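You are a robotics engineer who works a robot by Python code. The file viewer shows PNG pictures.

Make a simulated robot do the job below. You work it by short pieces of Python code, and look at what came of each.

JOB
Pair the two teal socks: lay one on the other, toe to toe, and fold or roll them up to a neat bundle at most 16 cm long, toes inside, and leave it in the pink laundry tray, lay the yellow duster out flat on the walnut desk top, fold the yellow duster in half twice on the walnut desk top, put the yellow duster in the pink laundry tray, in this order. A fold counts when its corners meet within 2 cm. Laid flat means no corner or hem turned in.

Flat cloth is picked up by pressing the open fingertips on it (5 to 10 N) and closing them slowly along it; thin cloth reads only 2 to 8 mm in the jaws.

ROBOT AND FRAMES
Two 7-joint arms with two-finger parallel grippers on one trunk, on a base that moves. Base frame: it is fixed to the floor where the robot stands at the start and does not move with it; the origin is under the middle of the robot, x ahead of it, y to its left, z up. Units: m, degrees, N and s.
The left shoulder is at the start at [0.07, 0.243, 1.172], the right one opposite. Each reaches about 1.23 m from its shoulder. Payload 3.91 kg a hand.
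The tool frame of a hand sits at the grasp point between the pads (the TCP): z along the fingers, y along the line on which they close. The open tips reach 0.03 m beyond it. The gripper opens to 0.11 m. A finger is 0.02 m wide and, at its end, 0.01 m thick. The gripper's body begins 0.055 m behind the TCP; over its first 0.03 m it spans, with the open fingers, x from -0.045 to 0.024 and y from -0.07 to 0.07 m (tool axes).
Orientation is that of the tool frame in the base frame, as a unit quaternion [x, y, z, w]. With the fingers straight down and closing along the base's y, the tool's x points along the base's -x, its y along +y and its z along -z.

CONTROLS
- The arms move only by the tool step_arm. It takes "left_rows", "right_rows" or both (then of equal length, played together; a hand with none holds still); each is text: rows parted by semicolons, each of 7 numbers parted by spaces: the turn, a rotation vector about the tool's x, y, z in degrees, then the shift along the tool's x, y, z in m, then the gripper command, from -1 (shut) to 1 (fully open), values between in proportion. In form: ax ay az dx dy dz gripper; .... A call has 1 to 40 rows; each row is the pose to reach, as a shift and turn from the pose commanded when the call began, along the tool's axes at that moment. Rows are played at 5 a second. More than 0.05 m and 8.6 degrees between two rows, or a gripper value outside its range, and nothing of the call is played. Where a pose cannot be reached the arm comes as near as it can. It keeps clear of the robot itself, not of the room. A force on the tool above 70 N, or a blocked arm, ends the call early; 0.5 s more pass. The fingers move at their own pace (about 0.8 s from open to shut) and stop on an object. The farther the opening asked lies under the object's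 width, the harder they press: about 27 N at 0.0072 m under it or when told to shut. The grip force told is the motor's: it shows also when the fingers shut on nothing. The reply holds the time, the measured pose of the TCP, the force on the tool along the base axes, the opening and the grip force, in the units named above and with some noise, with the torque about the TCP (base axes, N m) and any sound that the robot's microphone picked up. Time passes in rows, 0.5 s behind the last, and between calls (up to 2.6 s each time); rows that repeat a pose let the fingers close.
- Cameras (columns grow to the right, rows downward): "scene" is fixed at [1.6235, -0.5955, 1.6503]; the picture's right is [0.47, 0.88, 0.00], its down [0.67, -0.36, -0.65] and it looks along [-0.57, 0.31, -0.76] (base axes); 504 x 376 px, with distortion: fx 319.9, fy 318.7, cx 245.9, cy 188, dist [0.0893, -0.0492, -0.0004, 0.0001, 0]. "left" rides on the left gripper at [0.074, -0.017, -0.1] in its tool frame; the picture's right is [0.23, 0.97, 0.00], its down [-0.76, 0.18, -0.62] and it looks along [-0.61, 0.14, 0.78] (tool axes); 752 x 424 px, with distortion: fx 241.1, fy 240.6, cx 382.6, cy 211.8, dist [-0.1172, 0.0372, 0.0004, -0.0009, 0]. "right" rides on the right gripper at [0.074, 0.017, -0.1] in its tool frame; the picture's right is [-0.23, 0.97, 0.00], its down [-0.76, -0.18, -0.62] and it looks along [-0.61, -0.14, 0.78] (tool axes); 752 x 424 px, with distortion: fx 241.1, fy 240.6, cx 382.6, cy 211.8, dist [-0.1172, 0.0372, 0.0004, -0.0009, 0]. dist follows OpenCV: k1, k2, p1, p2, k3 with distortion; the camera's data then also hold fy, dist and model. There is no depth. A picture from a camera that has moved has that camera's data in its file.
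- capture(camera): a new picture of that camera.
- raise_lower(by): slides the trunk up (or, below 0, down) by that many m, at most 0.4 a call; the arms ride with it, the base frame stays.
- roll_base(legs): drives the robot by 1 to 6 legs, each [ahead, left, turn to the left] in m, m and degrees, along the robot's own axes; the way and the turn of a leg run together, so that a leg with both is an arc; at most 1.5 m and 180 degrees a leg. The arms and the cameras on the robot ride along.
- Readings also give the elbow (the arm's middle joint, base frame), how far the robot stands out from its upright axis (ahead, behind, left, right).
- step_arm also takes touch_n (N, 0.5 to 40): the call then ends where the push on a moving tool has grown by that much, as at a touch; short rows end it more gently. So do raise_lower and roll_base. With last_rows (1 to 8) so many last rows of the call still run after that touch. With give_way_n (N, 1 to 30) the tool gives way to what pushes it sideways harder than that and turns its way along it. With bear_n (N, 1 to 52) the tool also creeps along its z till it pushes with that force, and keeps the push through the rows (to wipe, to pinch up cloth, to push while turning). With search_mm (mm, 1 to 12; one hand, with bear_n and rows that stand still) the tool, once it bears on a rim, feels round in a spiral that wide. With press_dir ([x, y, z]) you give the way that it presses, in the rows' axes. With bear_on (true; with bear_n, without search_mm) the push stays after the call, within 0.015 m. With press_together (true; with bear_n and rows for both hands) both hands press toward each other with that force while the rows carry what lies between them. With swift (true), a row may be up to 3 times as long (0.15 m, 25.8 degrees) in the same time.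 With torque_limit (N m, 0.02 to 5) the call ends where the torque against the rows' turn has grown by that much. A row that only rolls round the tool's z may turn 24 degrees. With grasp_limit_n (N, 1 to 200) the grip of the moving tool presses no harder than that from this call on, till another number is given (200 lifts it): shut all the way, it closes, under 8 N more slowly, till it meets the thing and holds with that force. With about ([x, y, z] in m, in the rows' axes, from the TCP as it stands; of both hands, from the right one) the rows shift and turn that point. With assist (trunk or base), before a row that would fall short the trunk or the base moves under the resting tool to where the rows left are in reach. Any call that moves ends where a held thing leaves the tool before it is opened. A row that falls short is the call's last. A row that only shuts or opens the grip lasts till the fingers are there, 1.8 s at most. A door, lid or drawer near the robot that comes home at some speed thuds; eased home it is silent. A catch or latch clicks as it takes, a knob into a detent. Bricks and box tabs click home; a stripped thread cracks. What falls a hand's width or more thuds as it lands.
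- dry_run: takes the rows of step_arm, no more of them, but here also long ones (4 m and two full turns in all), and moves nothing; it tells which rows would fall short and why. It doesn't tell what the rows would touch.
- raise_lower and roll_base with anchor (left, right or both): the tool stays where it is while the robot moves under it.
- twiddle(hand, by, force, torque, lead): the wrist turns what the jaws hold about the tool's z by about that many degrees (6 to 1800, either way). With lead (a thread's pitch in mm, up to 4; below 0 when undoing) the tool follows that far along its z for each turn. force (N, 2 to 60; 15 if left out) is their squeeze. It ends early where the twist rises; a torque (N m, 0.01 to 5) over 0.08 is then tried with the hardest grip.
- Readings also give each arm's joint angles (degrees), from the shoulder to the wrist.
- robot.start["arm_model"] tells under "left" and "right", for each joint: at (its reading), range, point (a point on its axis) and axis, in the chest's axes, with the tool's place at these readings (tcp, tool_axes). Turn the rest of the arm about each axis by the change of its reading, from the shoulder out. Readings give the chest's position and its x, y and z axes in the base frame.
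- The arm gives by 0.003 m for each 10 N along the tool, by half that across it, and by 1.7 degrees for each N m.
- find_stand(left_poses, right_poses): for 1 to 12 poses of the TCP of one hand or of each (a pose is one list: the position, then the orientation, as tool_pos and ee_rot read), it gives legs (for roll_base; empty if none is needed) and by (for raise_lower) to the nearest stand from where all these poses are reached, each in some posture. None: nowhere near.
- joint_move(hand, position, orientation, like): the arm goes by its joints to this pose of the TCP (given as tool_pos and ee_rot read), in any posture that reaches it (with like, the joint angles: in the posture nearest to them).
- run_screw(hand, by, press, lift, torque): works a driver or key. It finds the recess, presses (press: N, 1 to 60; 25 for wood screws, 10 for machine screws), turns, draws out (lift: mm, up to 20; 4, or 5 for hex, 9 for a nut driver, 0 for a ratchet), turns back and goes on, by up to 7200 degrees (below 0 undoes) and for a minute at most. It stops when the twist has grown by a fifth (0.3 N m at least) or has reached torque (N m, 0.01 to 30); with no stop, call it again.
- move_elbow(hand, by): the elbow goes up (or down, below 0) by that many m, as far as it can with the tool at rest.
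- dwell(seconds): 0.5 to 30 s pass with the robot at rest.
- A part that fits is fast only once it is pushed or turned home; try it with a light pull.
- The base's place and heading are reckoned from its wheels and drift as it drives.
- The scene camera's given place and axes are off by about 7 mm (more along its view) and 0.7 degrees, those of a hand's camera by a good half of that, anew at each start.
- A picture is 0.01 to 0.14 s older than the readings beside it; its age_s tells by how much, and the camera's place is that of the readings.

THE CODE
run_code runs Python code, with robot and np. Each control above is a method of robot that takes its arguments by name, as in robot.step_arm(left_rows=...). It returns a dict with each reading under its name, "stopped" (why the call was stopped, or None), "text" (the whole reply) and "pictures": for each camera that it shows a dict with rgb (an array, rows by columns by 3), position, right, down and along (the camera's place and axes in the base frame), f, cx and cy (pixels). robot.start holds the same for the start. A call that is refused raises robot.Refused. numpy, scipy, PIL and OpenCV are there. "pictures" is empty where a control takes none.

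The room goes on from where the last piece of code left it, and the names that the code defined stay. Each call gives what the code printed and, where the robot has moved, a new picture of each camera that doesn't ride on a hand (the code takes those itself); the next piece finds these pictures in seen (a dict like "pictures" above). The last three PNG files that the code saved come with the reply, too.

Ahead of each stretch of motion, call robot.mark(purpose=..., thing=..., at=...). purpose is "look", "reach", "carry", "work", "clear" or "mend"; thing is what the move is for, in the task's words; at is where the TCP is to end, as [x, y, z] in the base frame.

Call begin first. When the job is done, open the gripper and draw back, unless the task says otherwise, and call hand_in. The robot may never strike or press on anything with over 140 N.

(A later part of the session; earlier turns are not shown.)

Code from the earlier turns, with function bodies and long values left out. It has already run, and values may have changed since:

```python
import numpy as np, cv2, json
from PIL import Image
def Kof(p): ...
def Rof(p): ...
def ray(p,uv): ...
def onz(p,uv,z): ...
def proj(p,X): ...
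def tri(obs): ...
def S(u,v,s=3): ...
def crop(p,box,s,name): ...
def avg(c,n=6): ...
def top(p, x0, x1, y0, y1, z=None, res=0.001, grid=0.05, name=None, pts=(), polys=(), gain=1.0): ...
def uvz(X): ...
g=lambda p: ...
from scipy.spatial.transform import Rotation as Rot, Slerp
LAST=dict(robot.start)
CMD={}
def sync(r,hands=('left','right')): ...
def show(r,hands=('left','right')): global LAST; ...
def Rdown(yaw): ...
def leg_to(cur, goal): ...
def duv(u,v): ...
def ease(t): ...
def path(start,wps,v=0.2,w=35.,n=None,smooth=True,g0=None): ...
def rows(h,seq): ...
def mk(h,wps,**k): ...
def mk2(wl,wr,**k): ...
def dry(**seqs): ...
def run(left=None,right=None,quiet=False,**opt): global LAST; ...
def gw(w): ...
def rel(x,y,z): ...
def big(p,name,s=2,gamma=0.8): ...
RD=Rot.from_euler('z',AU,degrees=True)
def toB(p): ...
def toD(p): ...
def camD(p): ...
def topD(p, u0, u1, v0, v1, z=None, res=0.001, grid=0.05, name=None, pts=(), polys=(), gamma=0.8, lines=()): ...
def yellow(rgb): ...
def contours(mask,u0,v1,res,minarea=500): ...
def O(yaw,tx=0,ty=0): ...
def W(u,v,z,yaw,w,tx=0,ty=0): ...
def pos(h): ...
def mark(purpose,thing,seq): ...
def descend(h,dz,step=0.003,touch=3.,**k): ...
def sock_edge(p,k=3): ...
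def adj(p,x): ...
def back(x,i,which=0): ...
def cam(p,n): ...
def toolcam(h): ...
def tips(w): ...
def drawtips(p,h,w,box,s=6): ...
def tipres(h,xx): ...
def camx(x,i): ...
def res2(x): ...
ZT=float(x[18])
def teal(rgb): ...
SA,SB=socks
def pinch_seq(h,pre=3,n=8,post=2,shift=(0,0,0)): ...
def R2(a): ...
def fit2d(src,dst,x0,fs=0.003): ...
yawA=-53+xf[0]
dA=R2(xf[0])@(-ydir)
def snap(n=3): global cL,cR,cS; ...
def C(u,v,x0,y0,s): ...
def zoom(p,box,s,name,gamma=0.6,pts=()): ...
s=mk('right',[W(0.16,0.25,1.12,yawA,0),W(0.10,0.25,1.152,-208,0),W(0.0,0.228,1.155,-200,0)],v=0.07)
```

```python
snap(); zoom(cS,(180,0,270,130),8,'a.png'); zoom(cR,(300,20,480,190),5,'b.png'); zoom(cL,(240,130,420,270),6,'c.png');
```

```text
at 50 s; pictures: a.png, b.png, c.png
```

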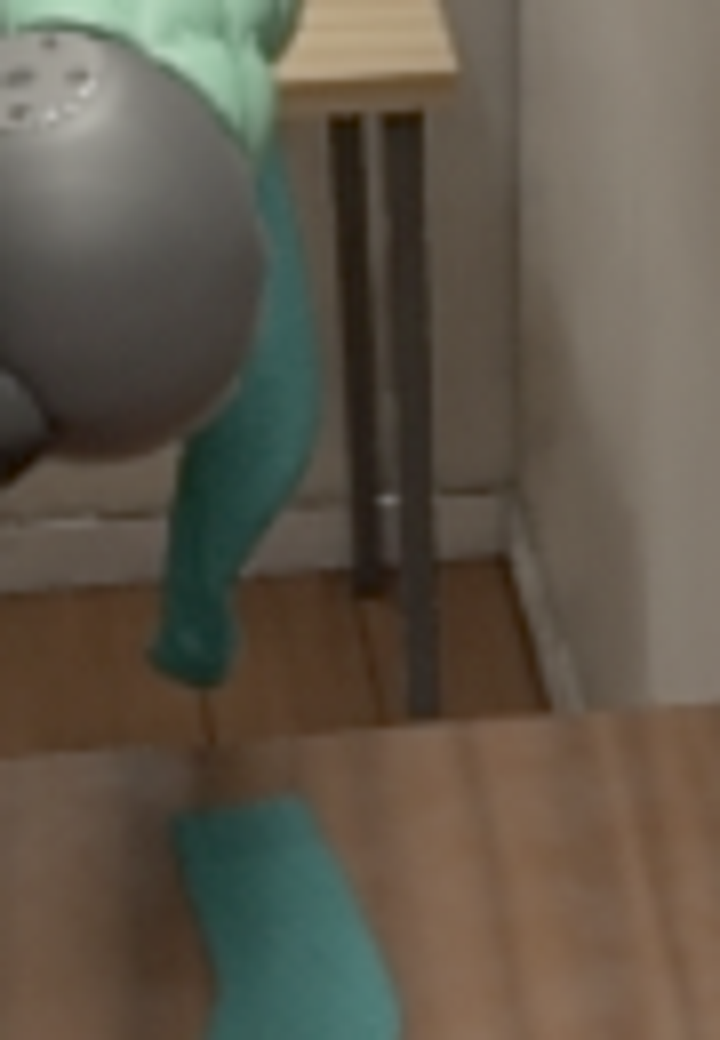

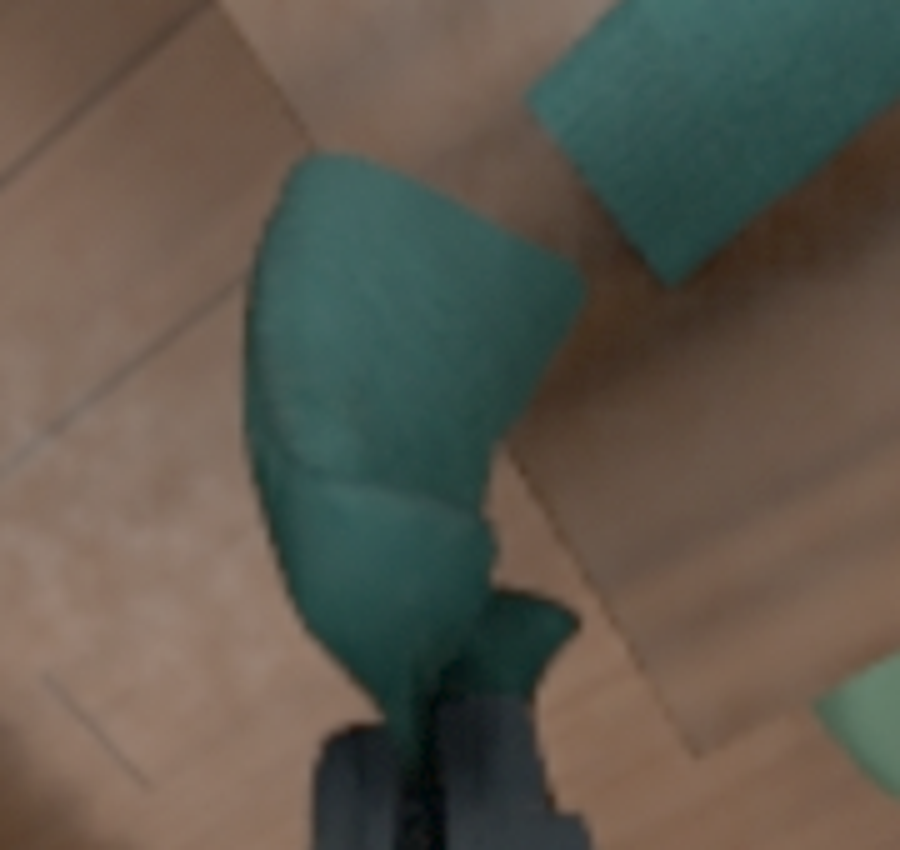

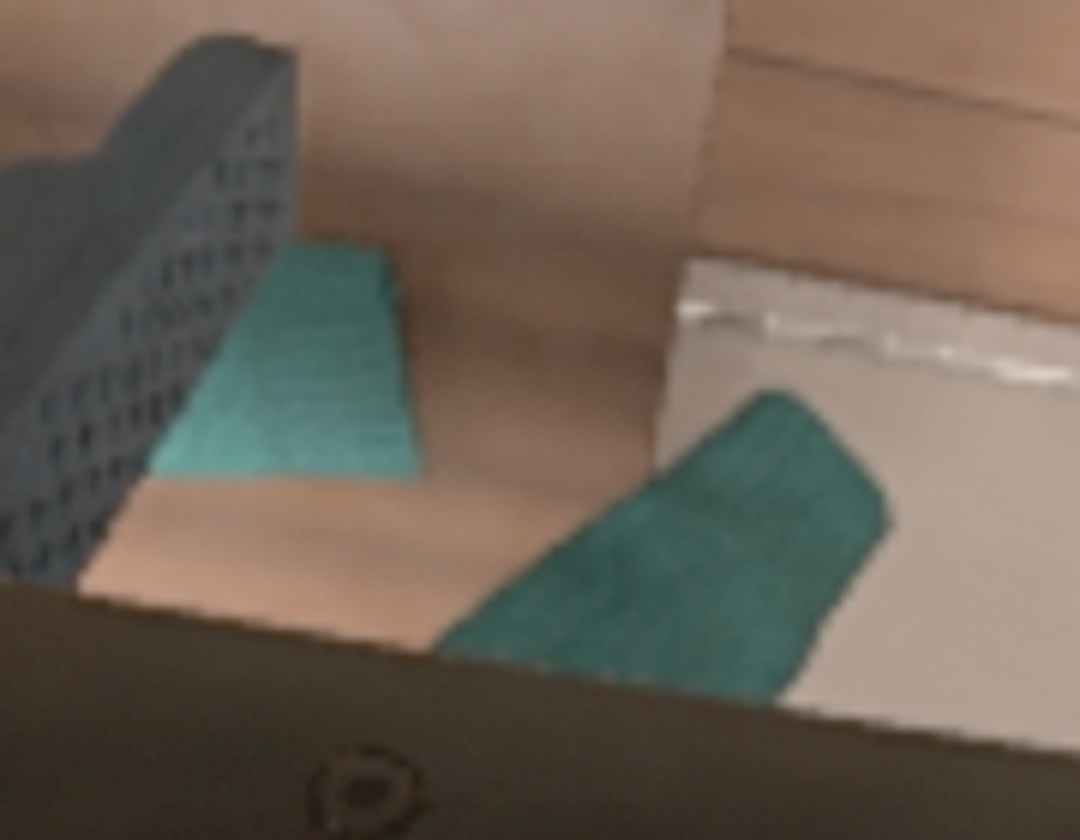

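```python
a1=C(775,392,240,130,6); a2=C(890,520,240,130,6)
for b in [(205,688),(150,655),(235,650)]:
    print(b,tri([(cL,a1),(cS,C(*b,180,0,8))]),tri([(cL,a2),(cS,C(*b,180,0,8))]))
print(tri([(cL,a1),(cR,C(585,280,300,20,5))]))
print('heel',tri([(cS,C(318,420,180,0,8)),(cR,C(320,152,300,20,5))]))
old=cL; snap(); Image.fromarray(np.hstack([zoom(old,(290,160,410,270),5,None),zoom(cL,(290,160,410,270),5,None)])).save('a.png')
```

```text
(205, 688) (array([-0.03592987,  0.20929419,  0.78515489]), [0.006242817708577309, 0.006242817708577331]) (array([-0.06853245,  0.22439608,  0.7827223 ]), [0.01534356835314273, 0.015343568353142777])
(150, 655) (array([-0.03118505,  0.18347149,  0.81505401]), [0.0016492716617901475, 0.0016492716617902763]) (array([-0.06005995,  0.19629237,  0.81405861]), [0.017873955650637725, 0.017873955650637686])
(235, 650) (array([-0.04017887,  0.21831038,  0.79517332]), [0.020095363309085814, 0.02009536330908584]) (array([-0.07447833,  0.23494672,  0.79023851]), [0.001199793289760223, 0.0011997932897601874])
(array([0.01184433, 0.19904984, 0.79881823]), [0.04437219392238228, 0.04437219392238227])
heel (array([0.01778938, 0.28671165, 0.97348311]), [0.0008634613478673316, 0.0008634613478673602])
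at 50 s; pictures: a.png
```

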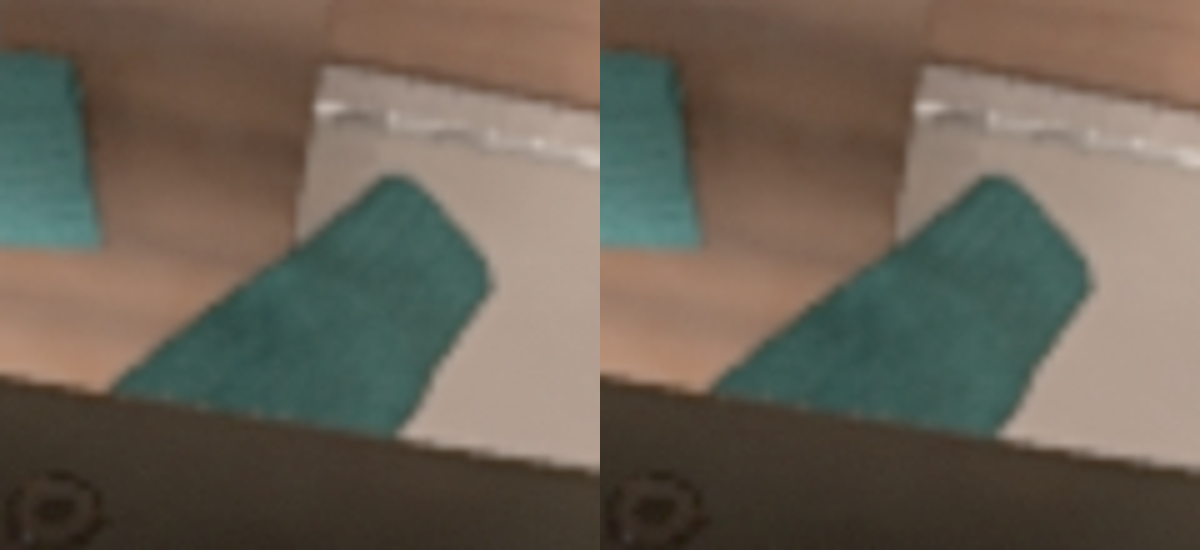

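```python
s=mk('right',[W(-0.025,0.255,1.15,-135,0),W(0.03,0.257,1.115,-130,0),W(0.11,0.256,1.075,-140,0),W(0.17,0.254,1.06,-155,0)],v=0.06,w=28)
mark('carry','teal sock',[W(0.37,0.143,0.82,yawA,0)]); r=run(right=s); print(pos('right'))
snap(); topD(cL,-0.05,0.35,0.1,0.45,res=0.0005,name='a.png',polys=[SA]); topD(cR,-0.05,0.35,0.1,0.5,res=0.0005,name='b.png',polys=[SA],gamma=0.6)
```

```text
t 56.5 stopped: None | base [0.4954, -0.8486, 71.3]
  right [0.5485, -0.1568, 1.0612] F [-0.4, 0.0, -0.7] w 0.0035 g 26.6 q [94.0, 12.8, -85.3, 100.2, -85.7, 94.4, 63.0] elb [0.9988, -0.3809, 1.2134]
   ["right joints allow a turn about the tool's z of: [110.0, -230.0]"]
[0.16843931 0.25202603 1.0612    ]
at 57 s; pictures: scene, a.png, b.png
```

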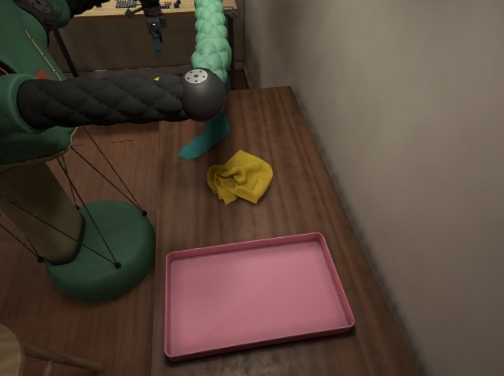

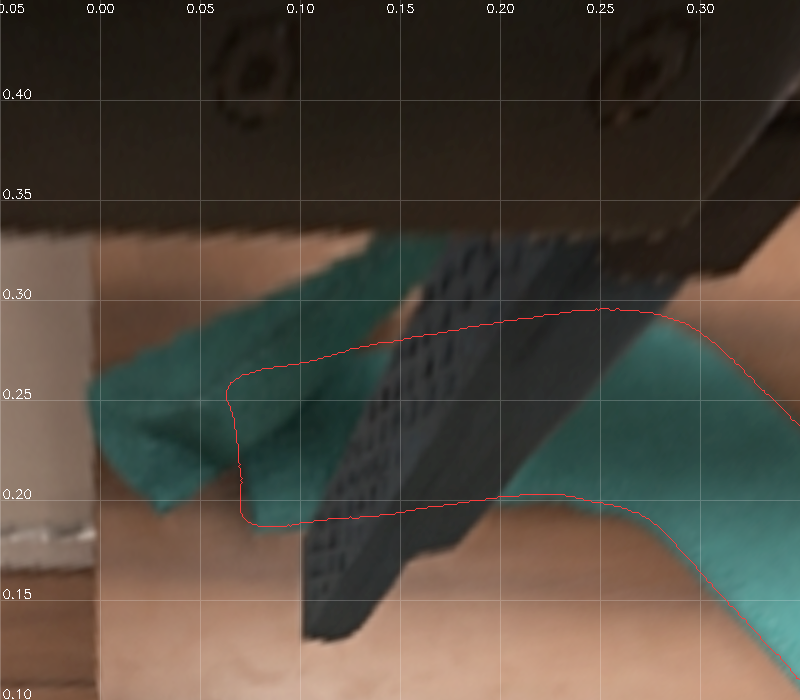

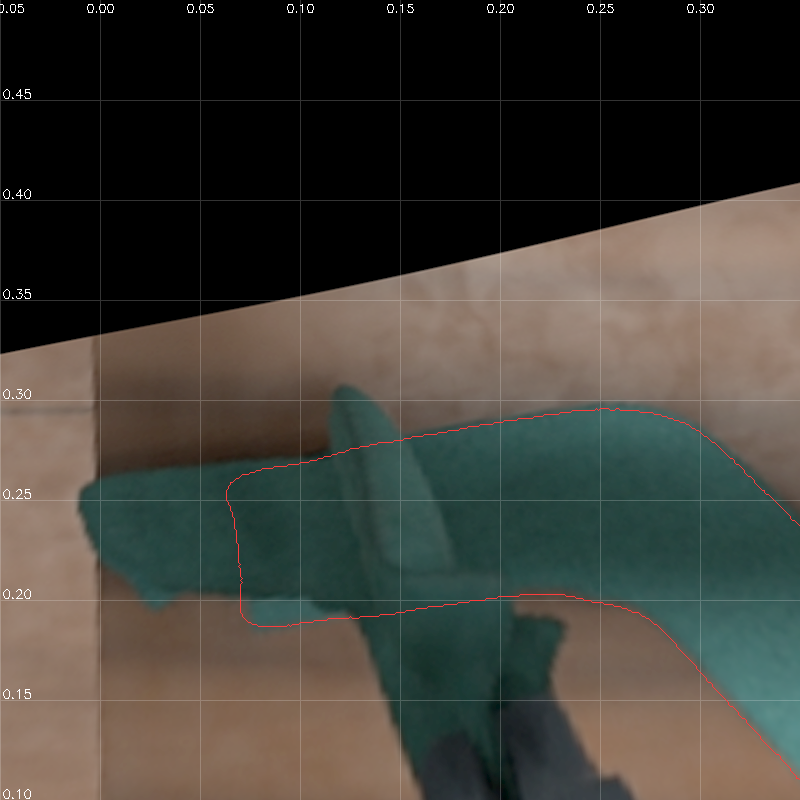

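```python
s=mk('right',[W(0.235,0.255,1.06,-175,0)],v=0.06,w=28)
r=run(right=s); print(pos('right'))
snap(); topD(cL,-0.05,0.35,0.1,0.45,res=0.0005,name='a.png',polys=[SA]); topD(cR,-0.05,0.35,0.1,0.4,res=0.0005,name='b.png',polys=[SA],gamma=0.6)
```

```text
t 58.6 stopped: None | base [0.4953, -0.8486, 71.3]
  right [0.6118, -0.1788, 1.0616] F [0.1, -0.5, -0.2] w 0.0035 g 26.6 q [94.1, 19.6, -85.4, 105.4, -85.0, 94.5, 81.6] elb [1.0556, -0.415, 1.2133]
   ["right joints allow a turn about the tool's z of: [90.0, -250.0]"]
[0.23545342 0.25203655 1.0616    ]
at 59 s; pictures: scene, a.png, b.png
```

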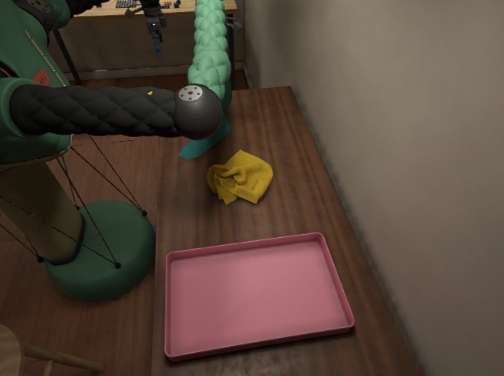

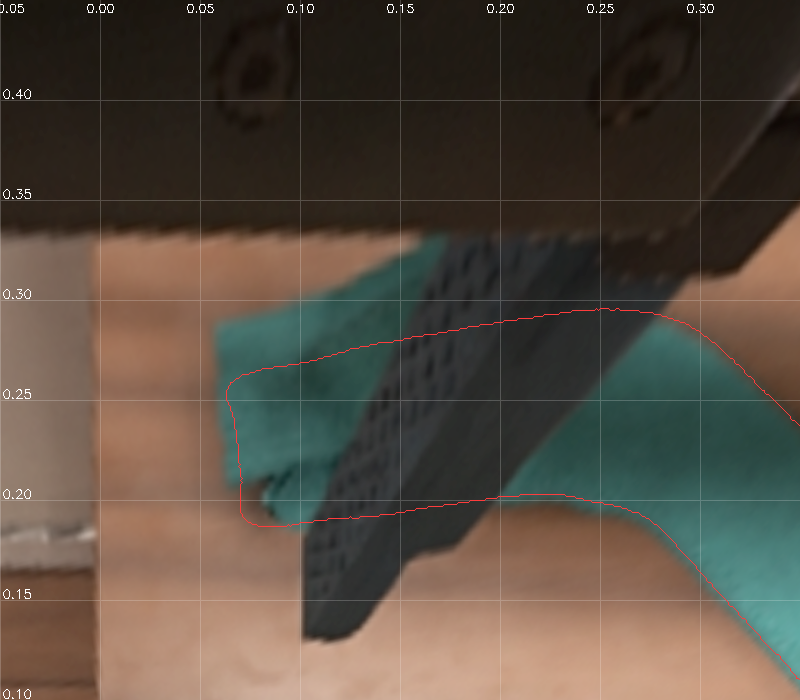

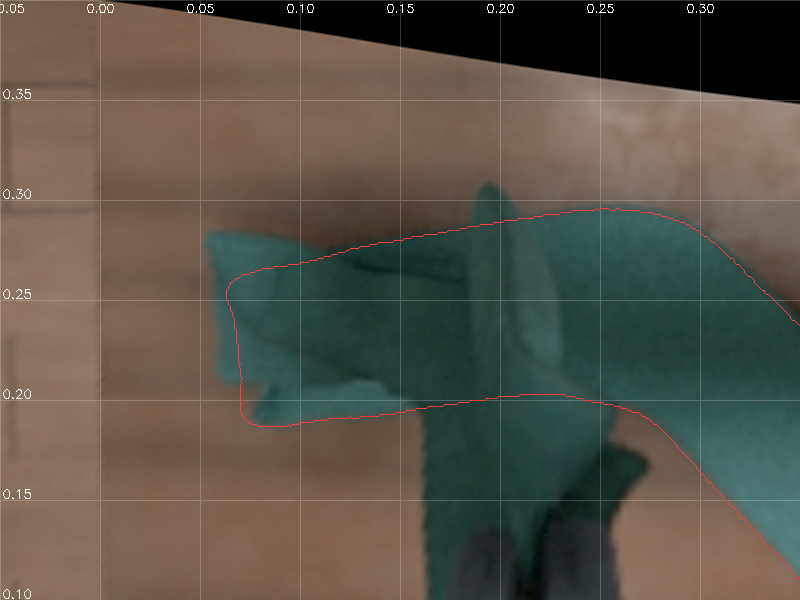

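```python
snap(6)
def zoomat(p,X,half,s,name=None,gamma=0.6,pts=()):
    q=proj(p,X)[0]; return zoom(p,(int(q[0]-half),int(q[1]-half),int(q[0]-half)+2*half,int(q[1]-half)+2*half),s,name,gamma,pts)
Image.fromarray(np.hstack([zoomat(cL,[0.09,0.23,ZT],40,9,gamma=0.8),zoomat(cR,[0.10,0.23,ZT],40,9,gamma=0.6)])).save('a.png')
```

```text
at 59 s; pictures: a.png
```

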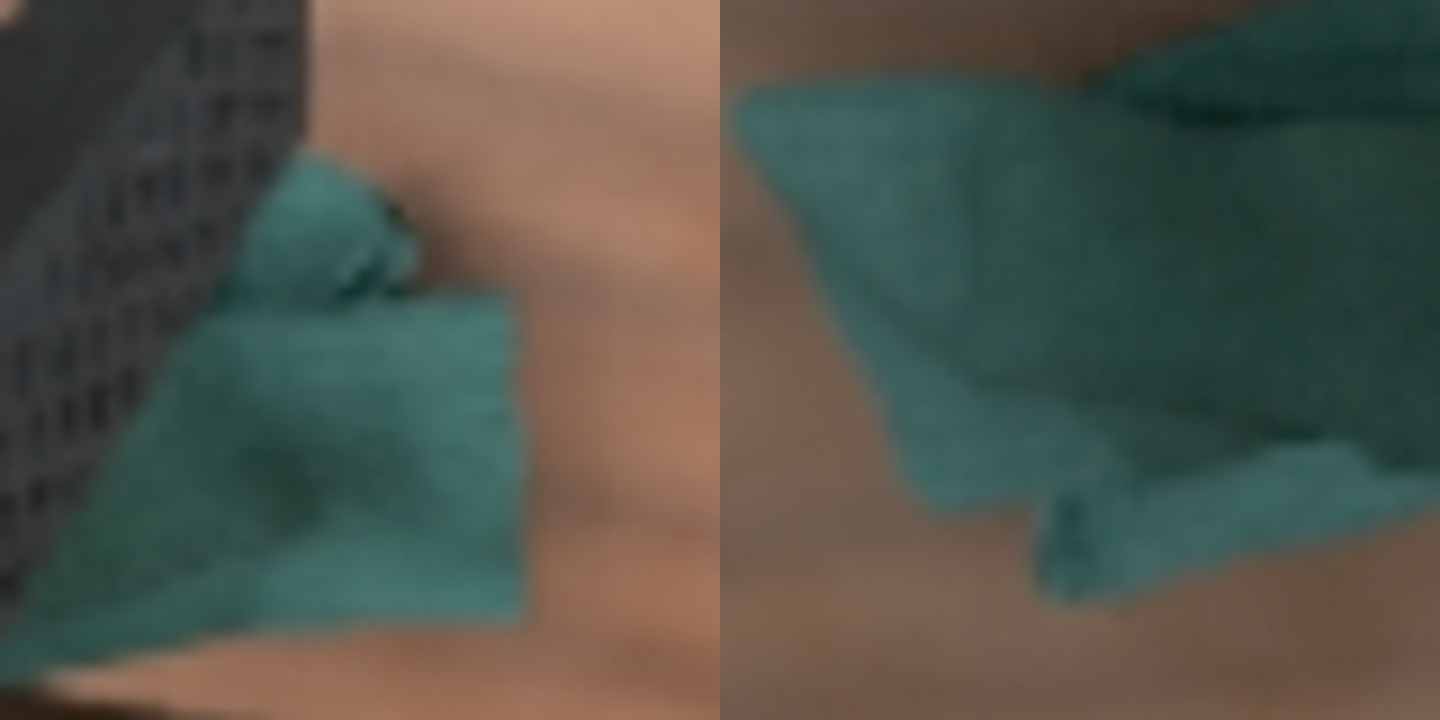

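```python
s=mk('right',[W(0.255,0.243,1.0,-187,0),W(0.285,0.218,0.94,-203,0),W(0.338,0.168,0.865,yawA,0)],v=0.07,w=28)
r=run(right=s); print(pos('right'))
snap(); topD(cL,0,0.48,0.03,0.38,res=0.0005,name='a.png',polys=[SA]); topD(cR,0,0.48,0.03,0.38,res=0.0005,name='b.png',polys=[SA],gamma=0.6); topD(cS,0,0.48,0.03,0.38,res=0.0005,name='c.png',polys=[SA],gamma=0.6);
```

```text
t 63.5 stopped: None | base [0.4954, -0.8486, 71.3]
  right [0.6802, -0.2915, 0.8658] F [0.5, -0.9, -0.2] w 0.0035 g 26.5 q [81.7, 31.6, -94.8, 121.3, -100.9, 85.5, 126.7] elb [1.1423, -0.4911, 1.1035]
   ["right joints allow a turn about the tool's z of: [50.0, -300.0]"]
[0.33707388 0.16805363 0.8658    ]
at 64 s; pictures: scene, a.png, b.png, c.png
```

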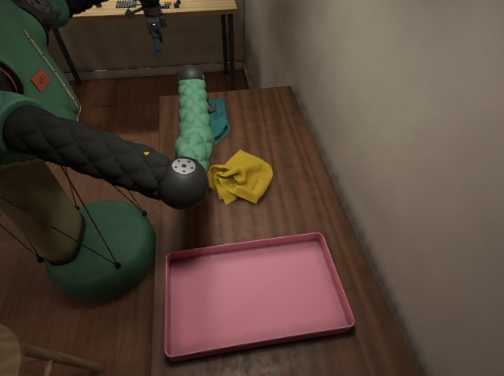

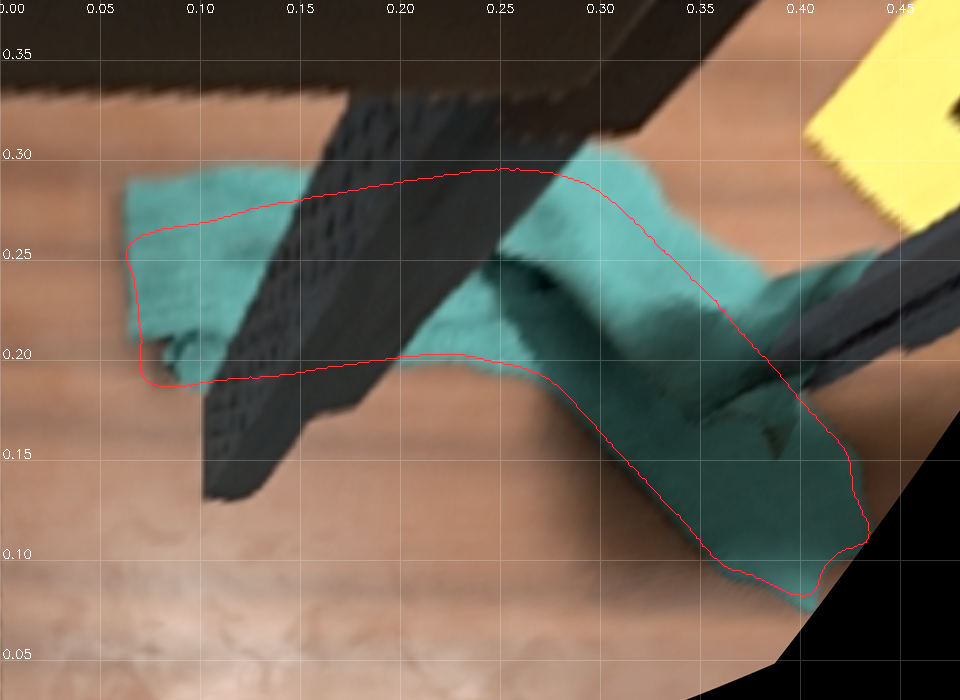

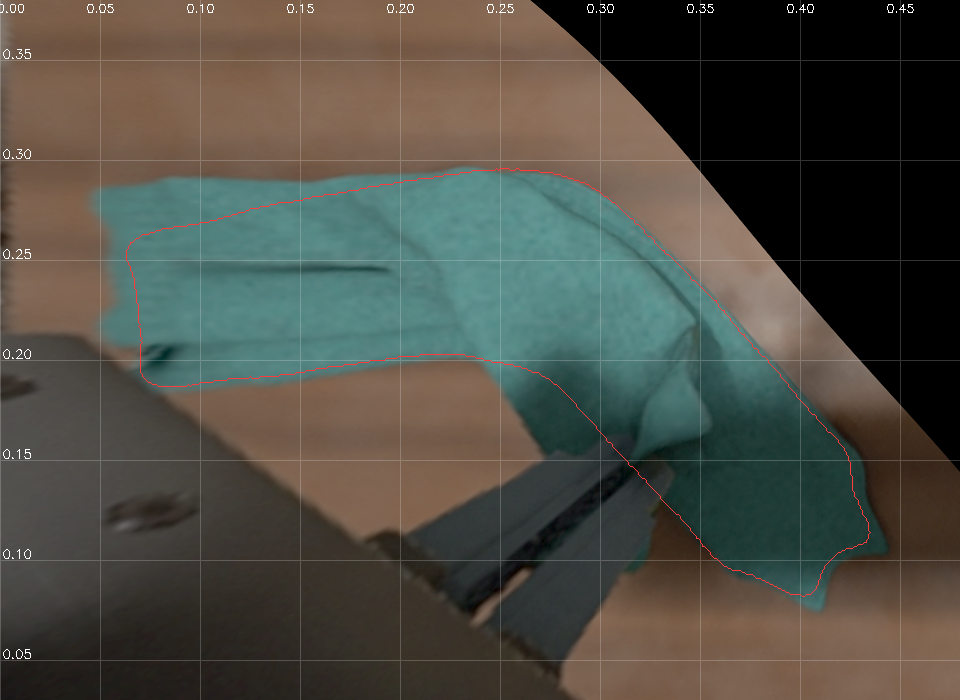

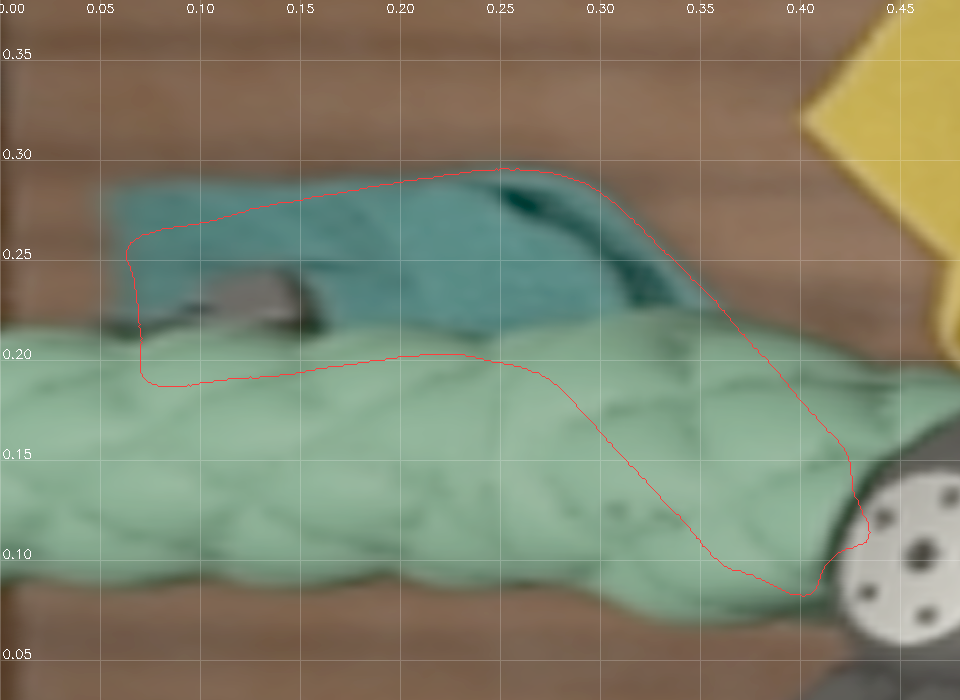

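```python
s=mk('right',[W(0.359,0.150,0.826,yawA,0)],v=0.06)
r=run(right=s); r=descend('right',0.018,step=0.002,touch=2.); print(pos('right'))
snap(); topD(cR,0.0,0.48,0.03,0.38,res=0.0005,name='b.png',polys=[SA],gamma=0.6); big(cR,'a.png',gamma=0.6)
```

```text
t 65.8 stopped: None | base [0.4954, -0.8486, 71.3]
  right [0.6916, -0.316, 0.8249] F [-0.4, -0.8, 0.1] w 0.0035 g 27.5 q [78.8, 33.7, -96.9, 123.2, -105.1, 83.8, 127.1] elb [1.1551, -0.5098, 1.0803]
   ["right joints allow a turn about the tool's z of: [60.0, -300.0]"]
t 67.8 stopped: stopped in row 7 (right hand): the force on the tool changed by as much as was asked; the commanded pose now lies on the row's line, as far along as the tool got | base [0.4954, -0.8486, 71.3]
  right [0.6922, -0.3153, 0.8152] F [-0.6, -0.1, 1.9] w 0.0035 g 27.3 q [78.1, 33.8, -97.2, 122.9, -106.0, 83.5, 127.0] elb [1.1549, -0.5137, 1.0726]
   ["right joints allow a turn about the tool's z of: [50.0, -300.0]", "stopped in row 7 (right hand): the force on the tool changed by as much as was asked; the commanded pose now lies on the row's line, as far along as the tool got"]
[0.356225   0.14951516 0.8152    ]
at 68 s; pictures: scene, b.png, a.png
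```

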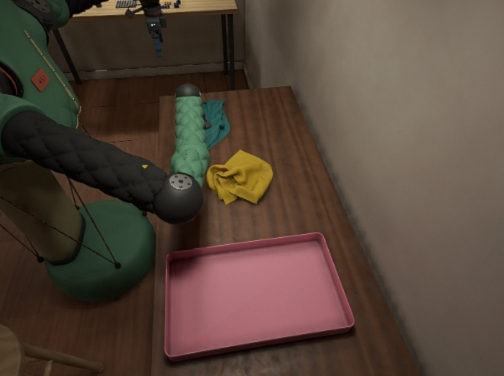

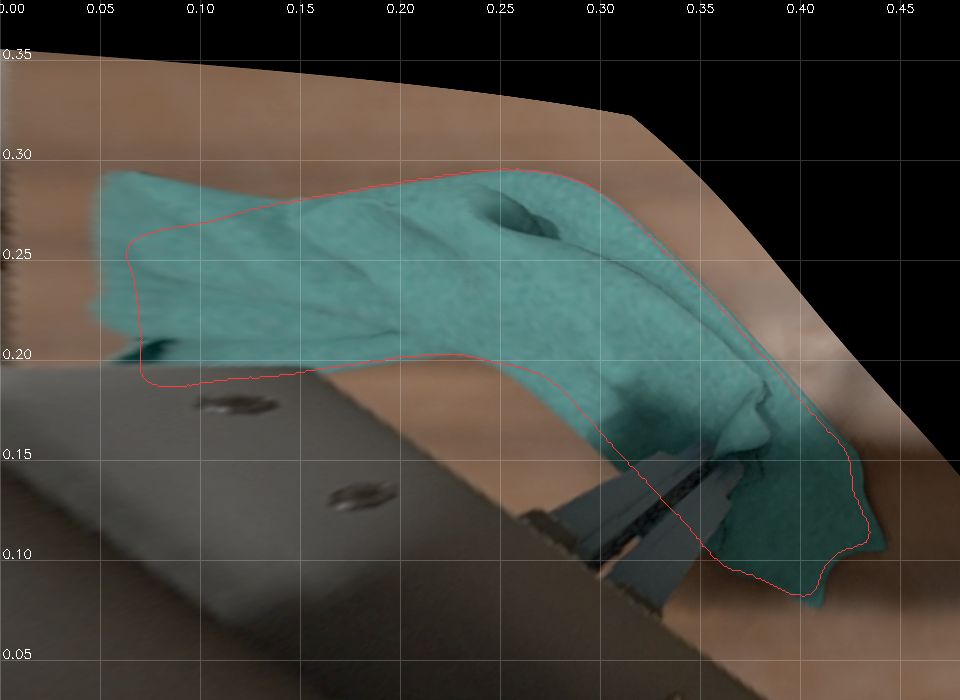

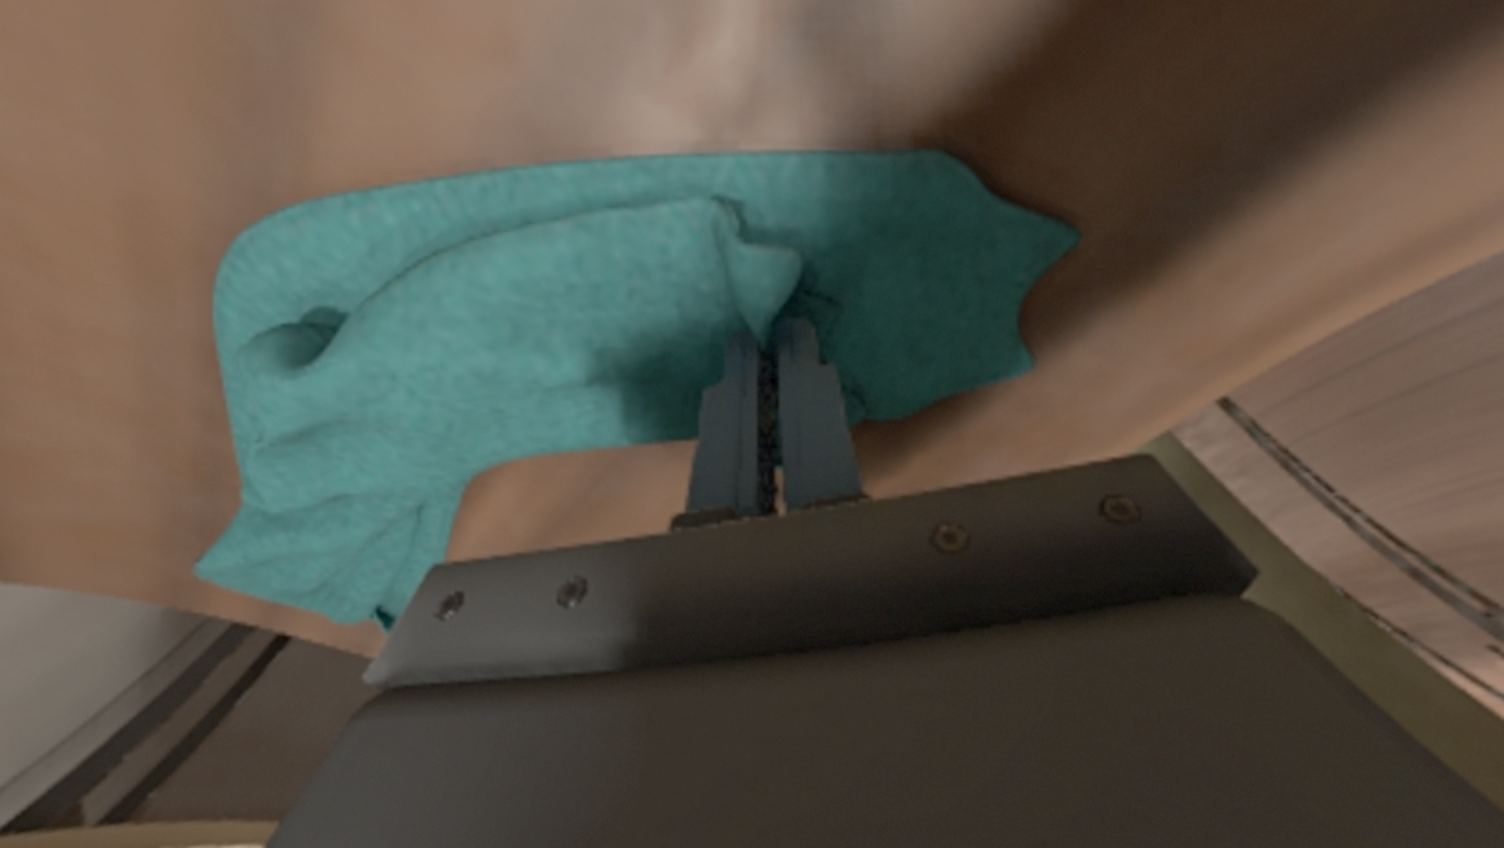

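```python
def spread_seq(h,w,shift,n=7,dz=0.0):
    p,R=CMD[h]; sh=RD.apply(np.array([shift[0],shift[1],dz],float)); w0=LAST[h+'_width']
    return [(p+sh*(i+1)/n,R,gw(w0+(w-w0)*(i+1)/n)) for i in range(n)]
s=spread_seq('right',0.056,-dA*0.027,dz=-0.0003); mark('work','teal socks',s)
r=run(right=s); print(pos('right'))
snap(); topD(cR,0.0,0.48,0.03,0.38,res=0.0005,name='b.png',polys=[SA],gamma=0.6); big(cR,'a.png',gamma=0.6)
```

```text
t 69.7 stopped: None | base [0.4954, -0.8486, 71.3]
  right [0.708, -0.3392, 0.8161] F [0.0, -0.3, 1.3] w 0.0555 g 0.1 q [77.9, 36.4, -97.6, 125.9, -107.2, 83.7, 127.4] elb [1.1693, -0.5325, 1.075]
   ["right joints allow a turn about the tool's z of: [50.0, -300.0]"]
[0.37899816 0.13213031 0.8161    ]
at 70 s; pictures: scene, b.png, a.png
```

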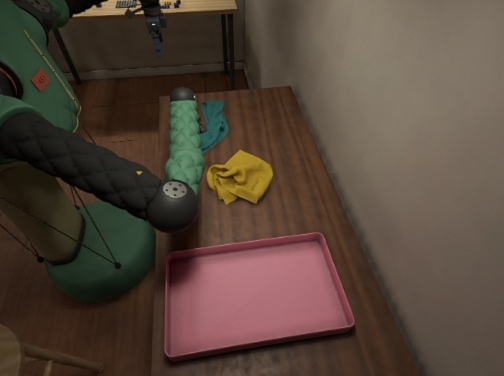

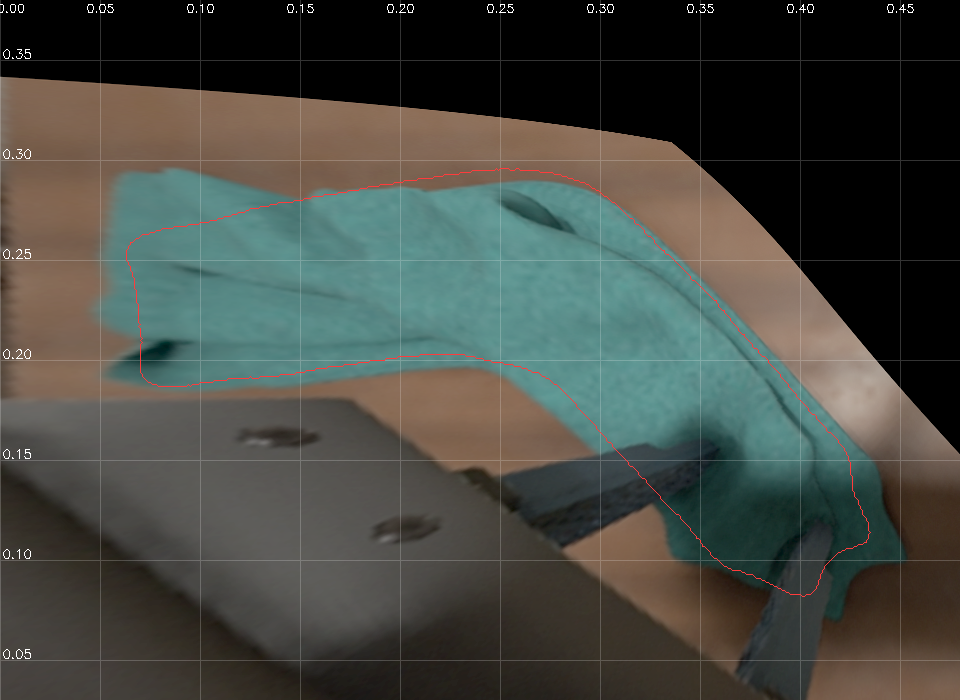

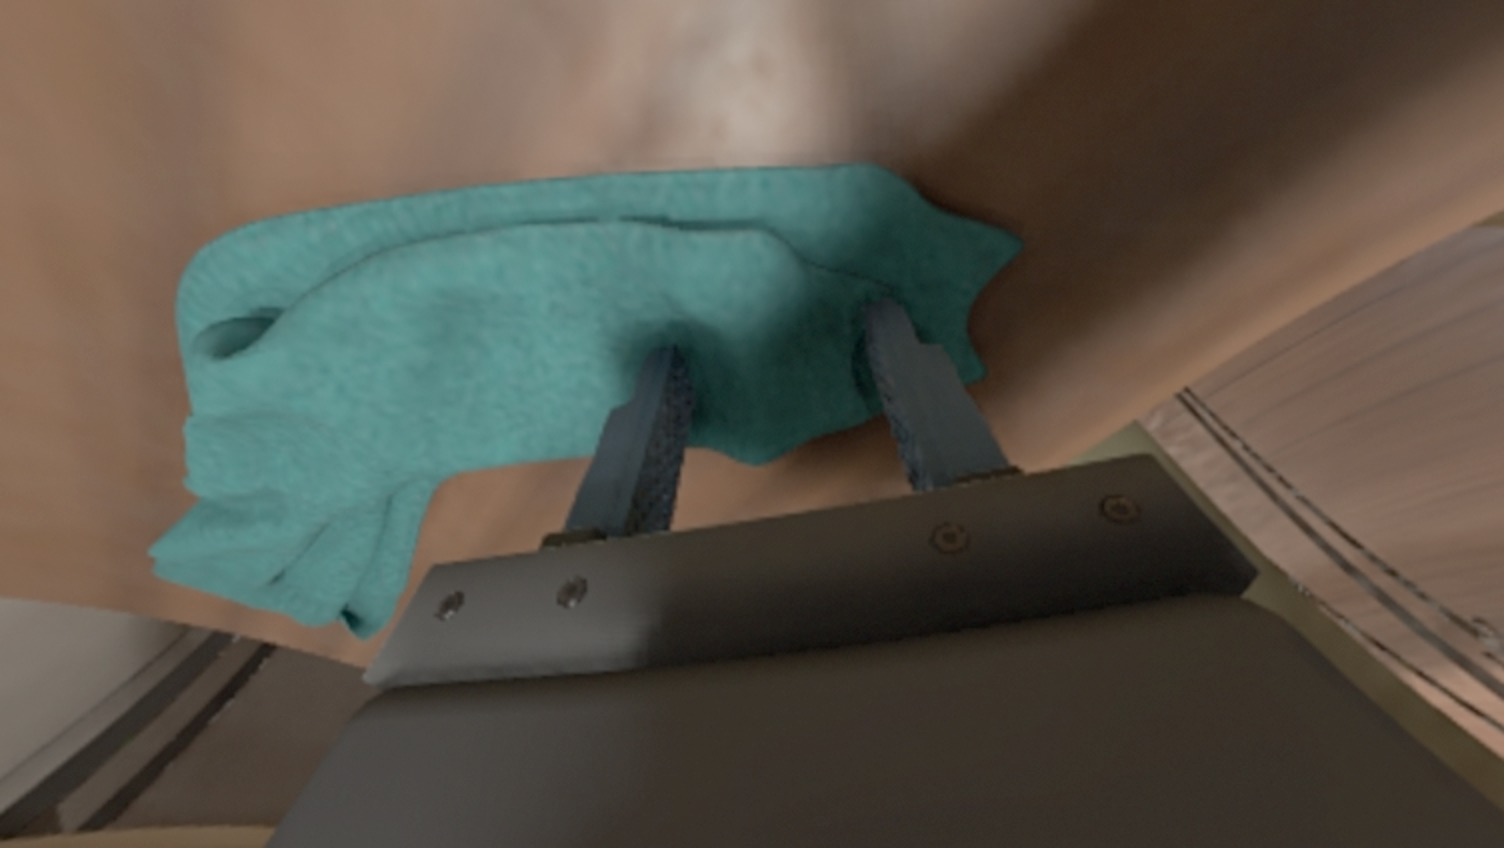

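```python
s=mk('left',[W(0.12,0.19,0.98,-70,0.11),W(0.235,0.25,0.885,-135,0.11)],v=0.15,w=38)
dry(left=s)
mark('mend','teal socks',[W(0.248,0.24,0.813,-135,0.11)]); r=run(left=s); print(pos('left'),pos('right'))
snap(4); topD(cL,0.1,0.48,0.05,0.35,z=ZT+0.002,res=0.0004,name='b.png',gamma=0.8); big(cL,'a.png',gamma=0.9)
```

```text
DRY every row is in reach
t 74.8 stopped: None | base [0.4954, -0.8486, 71.3]
  left [0.611, -0.1814, 0.8842] F [-0.1, 0.1, 0.6] w 0.1099 g 0.1 q [68.2, 40.8, -74.5, 116.7, 75.3, -98.0, -62.6] elb [0.1123, -0.2161, 1.0208]
   ["left joints allow a turn about the tool's z of: [110.0, -240.0]"]
[0.23555173 0.24931804 0.8842    ] [0.37927744 0.13254504 0.8163    ]
at 75 s; pictures: scene, b.png, a.png
```

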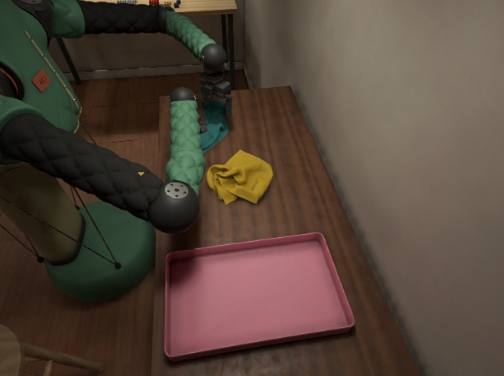

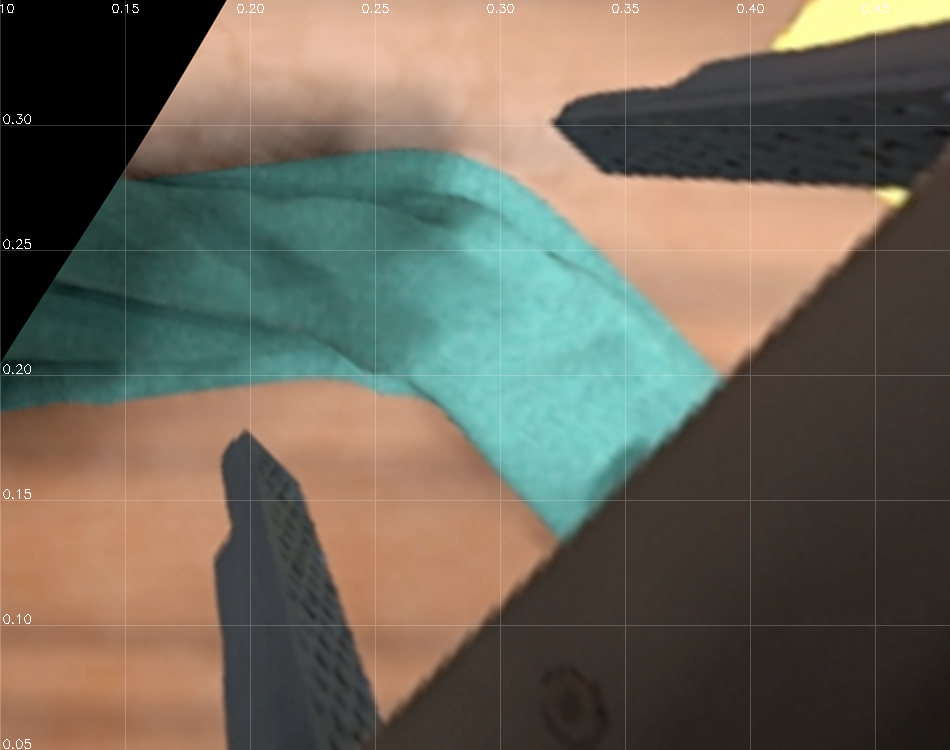

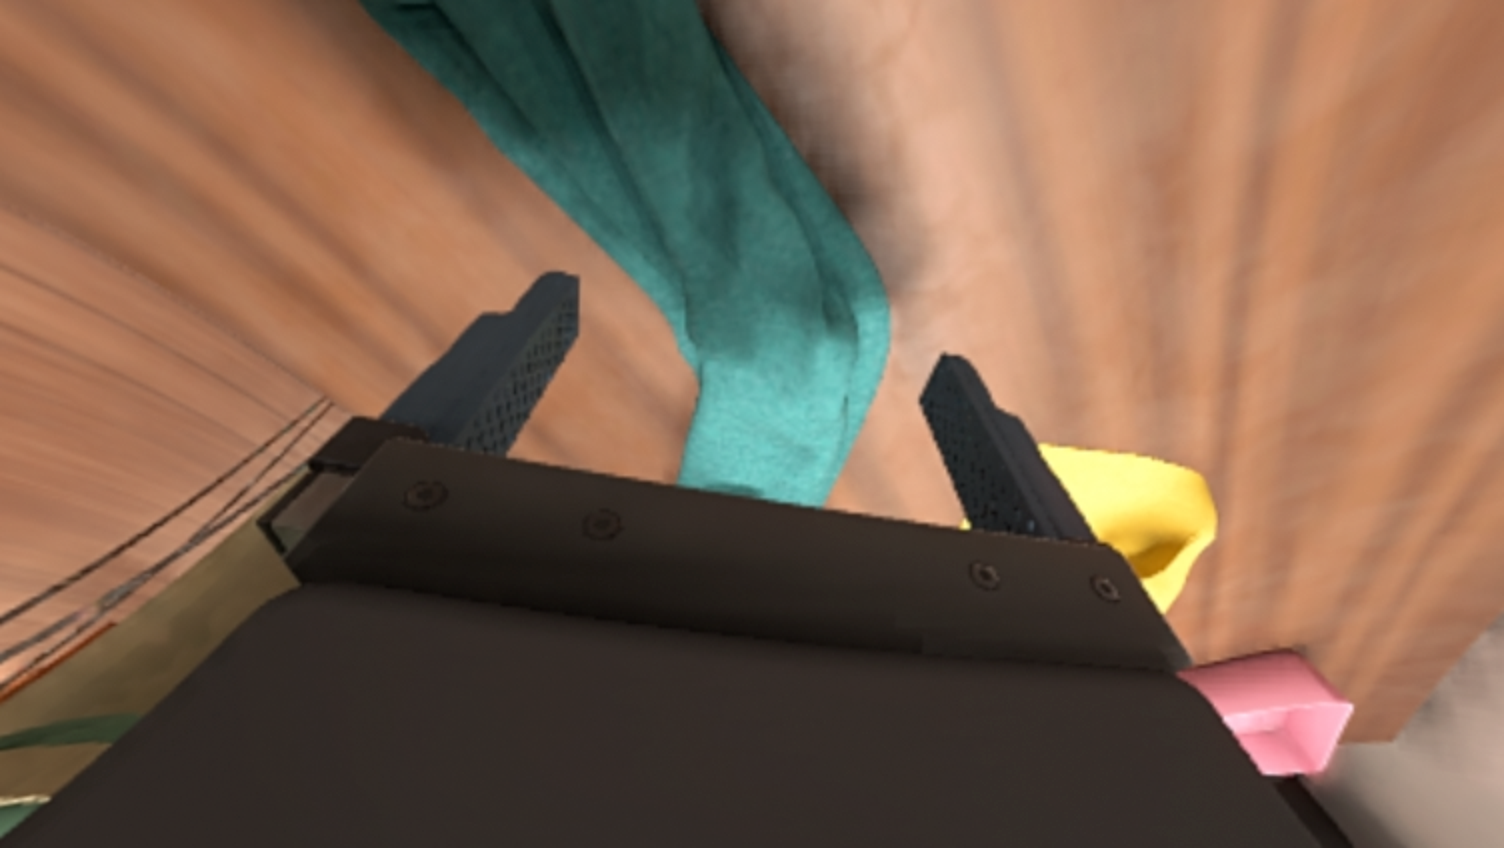

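```python
a=(0.236,0.2415)
s=mk('left',[W(*a,0.85,-110,0.081),W(*a,0.826,-108,0.081)],v=0.08,w=30)
mark('mend','teal socks',[W(*a,0.813,-108,0.081)]); r=run(left=s); print(pos('left'))
cL=cam(avg('left',3),'left')
def foot(h,w=None):
    R=RD.inv()*Rot.from_quat(LAST[h+'_ee_rot']); w=LAST[h+'_width'] if w is None else w
    return [pos(h)+R.apply(np.array([[.01,s_*w/2,.03],[-.01,s_*w/2,.03],[-.01,s_*(w/2+.01),.03],[.01,s_*(w/2+.01),.03]])) for s_ in (1,-1)]
topD(cL,0.12,0.36,0.15,0.33,z=ZT+0.002,res=0.0003,name='b.png',gamma=0.8,polys=foot('left'));
```

```text
t 76.8 stopped: None | base [0.4954, -0.8486, 71.3]
  left [0.6081, -0.1899, 0.824] F [0.7, -0.6, -0.3] w 0.0808 g 0.0 q [62.8, 40.8, -75.0, 116.1, 69.9, -95.4, -37.1] elb [0.1052, -0.2273, 0.9881]
   ["left joints allow a turn about the tool's z of: [140.0, -220.0]"]
[0.23560433 0.2403371  0.824     ]
at 77 s; pictures: scene, b.png
```

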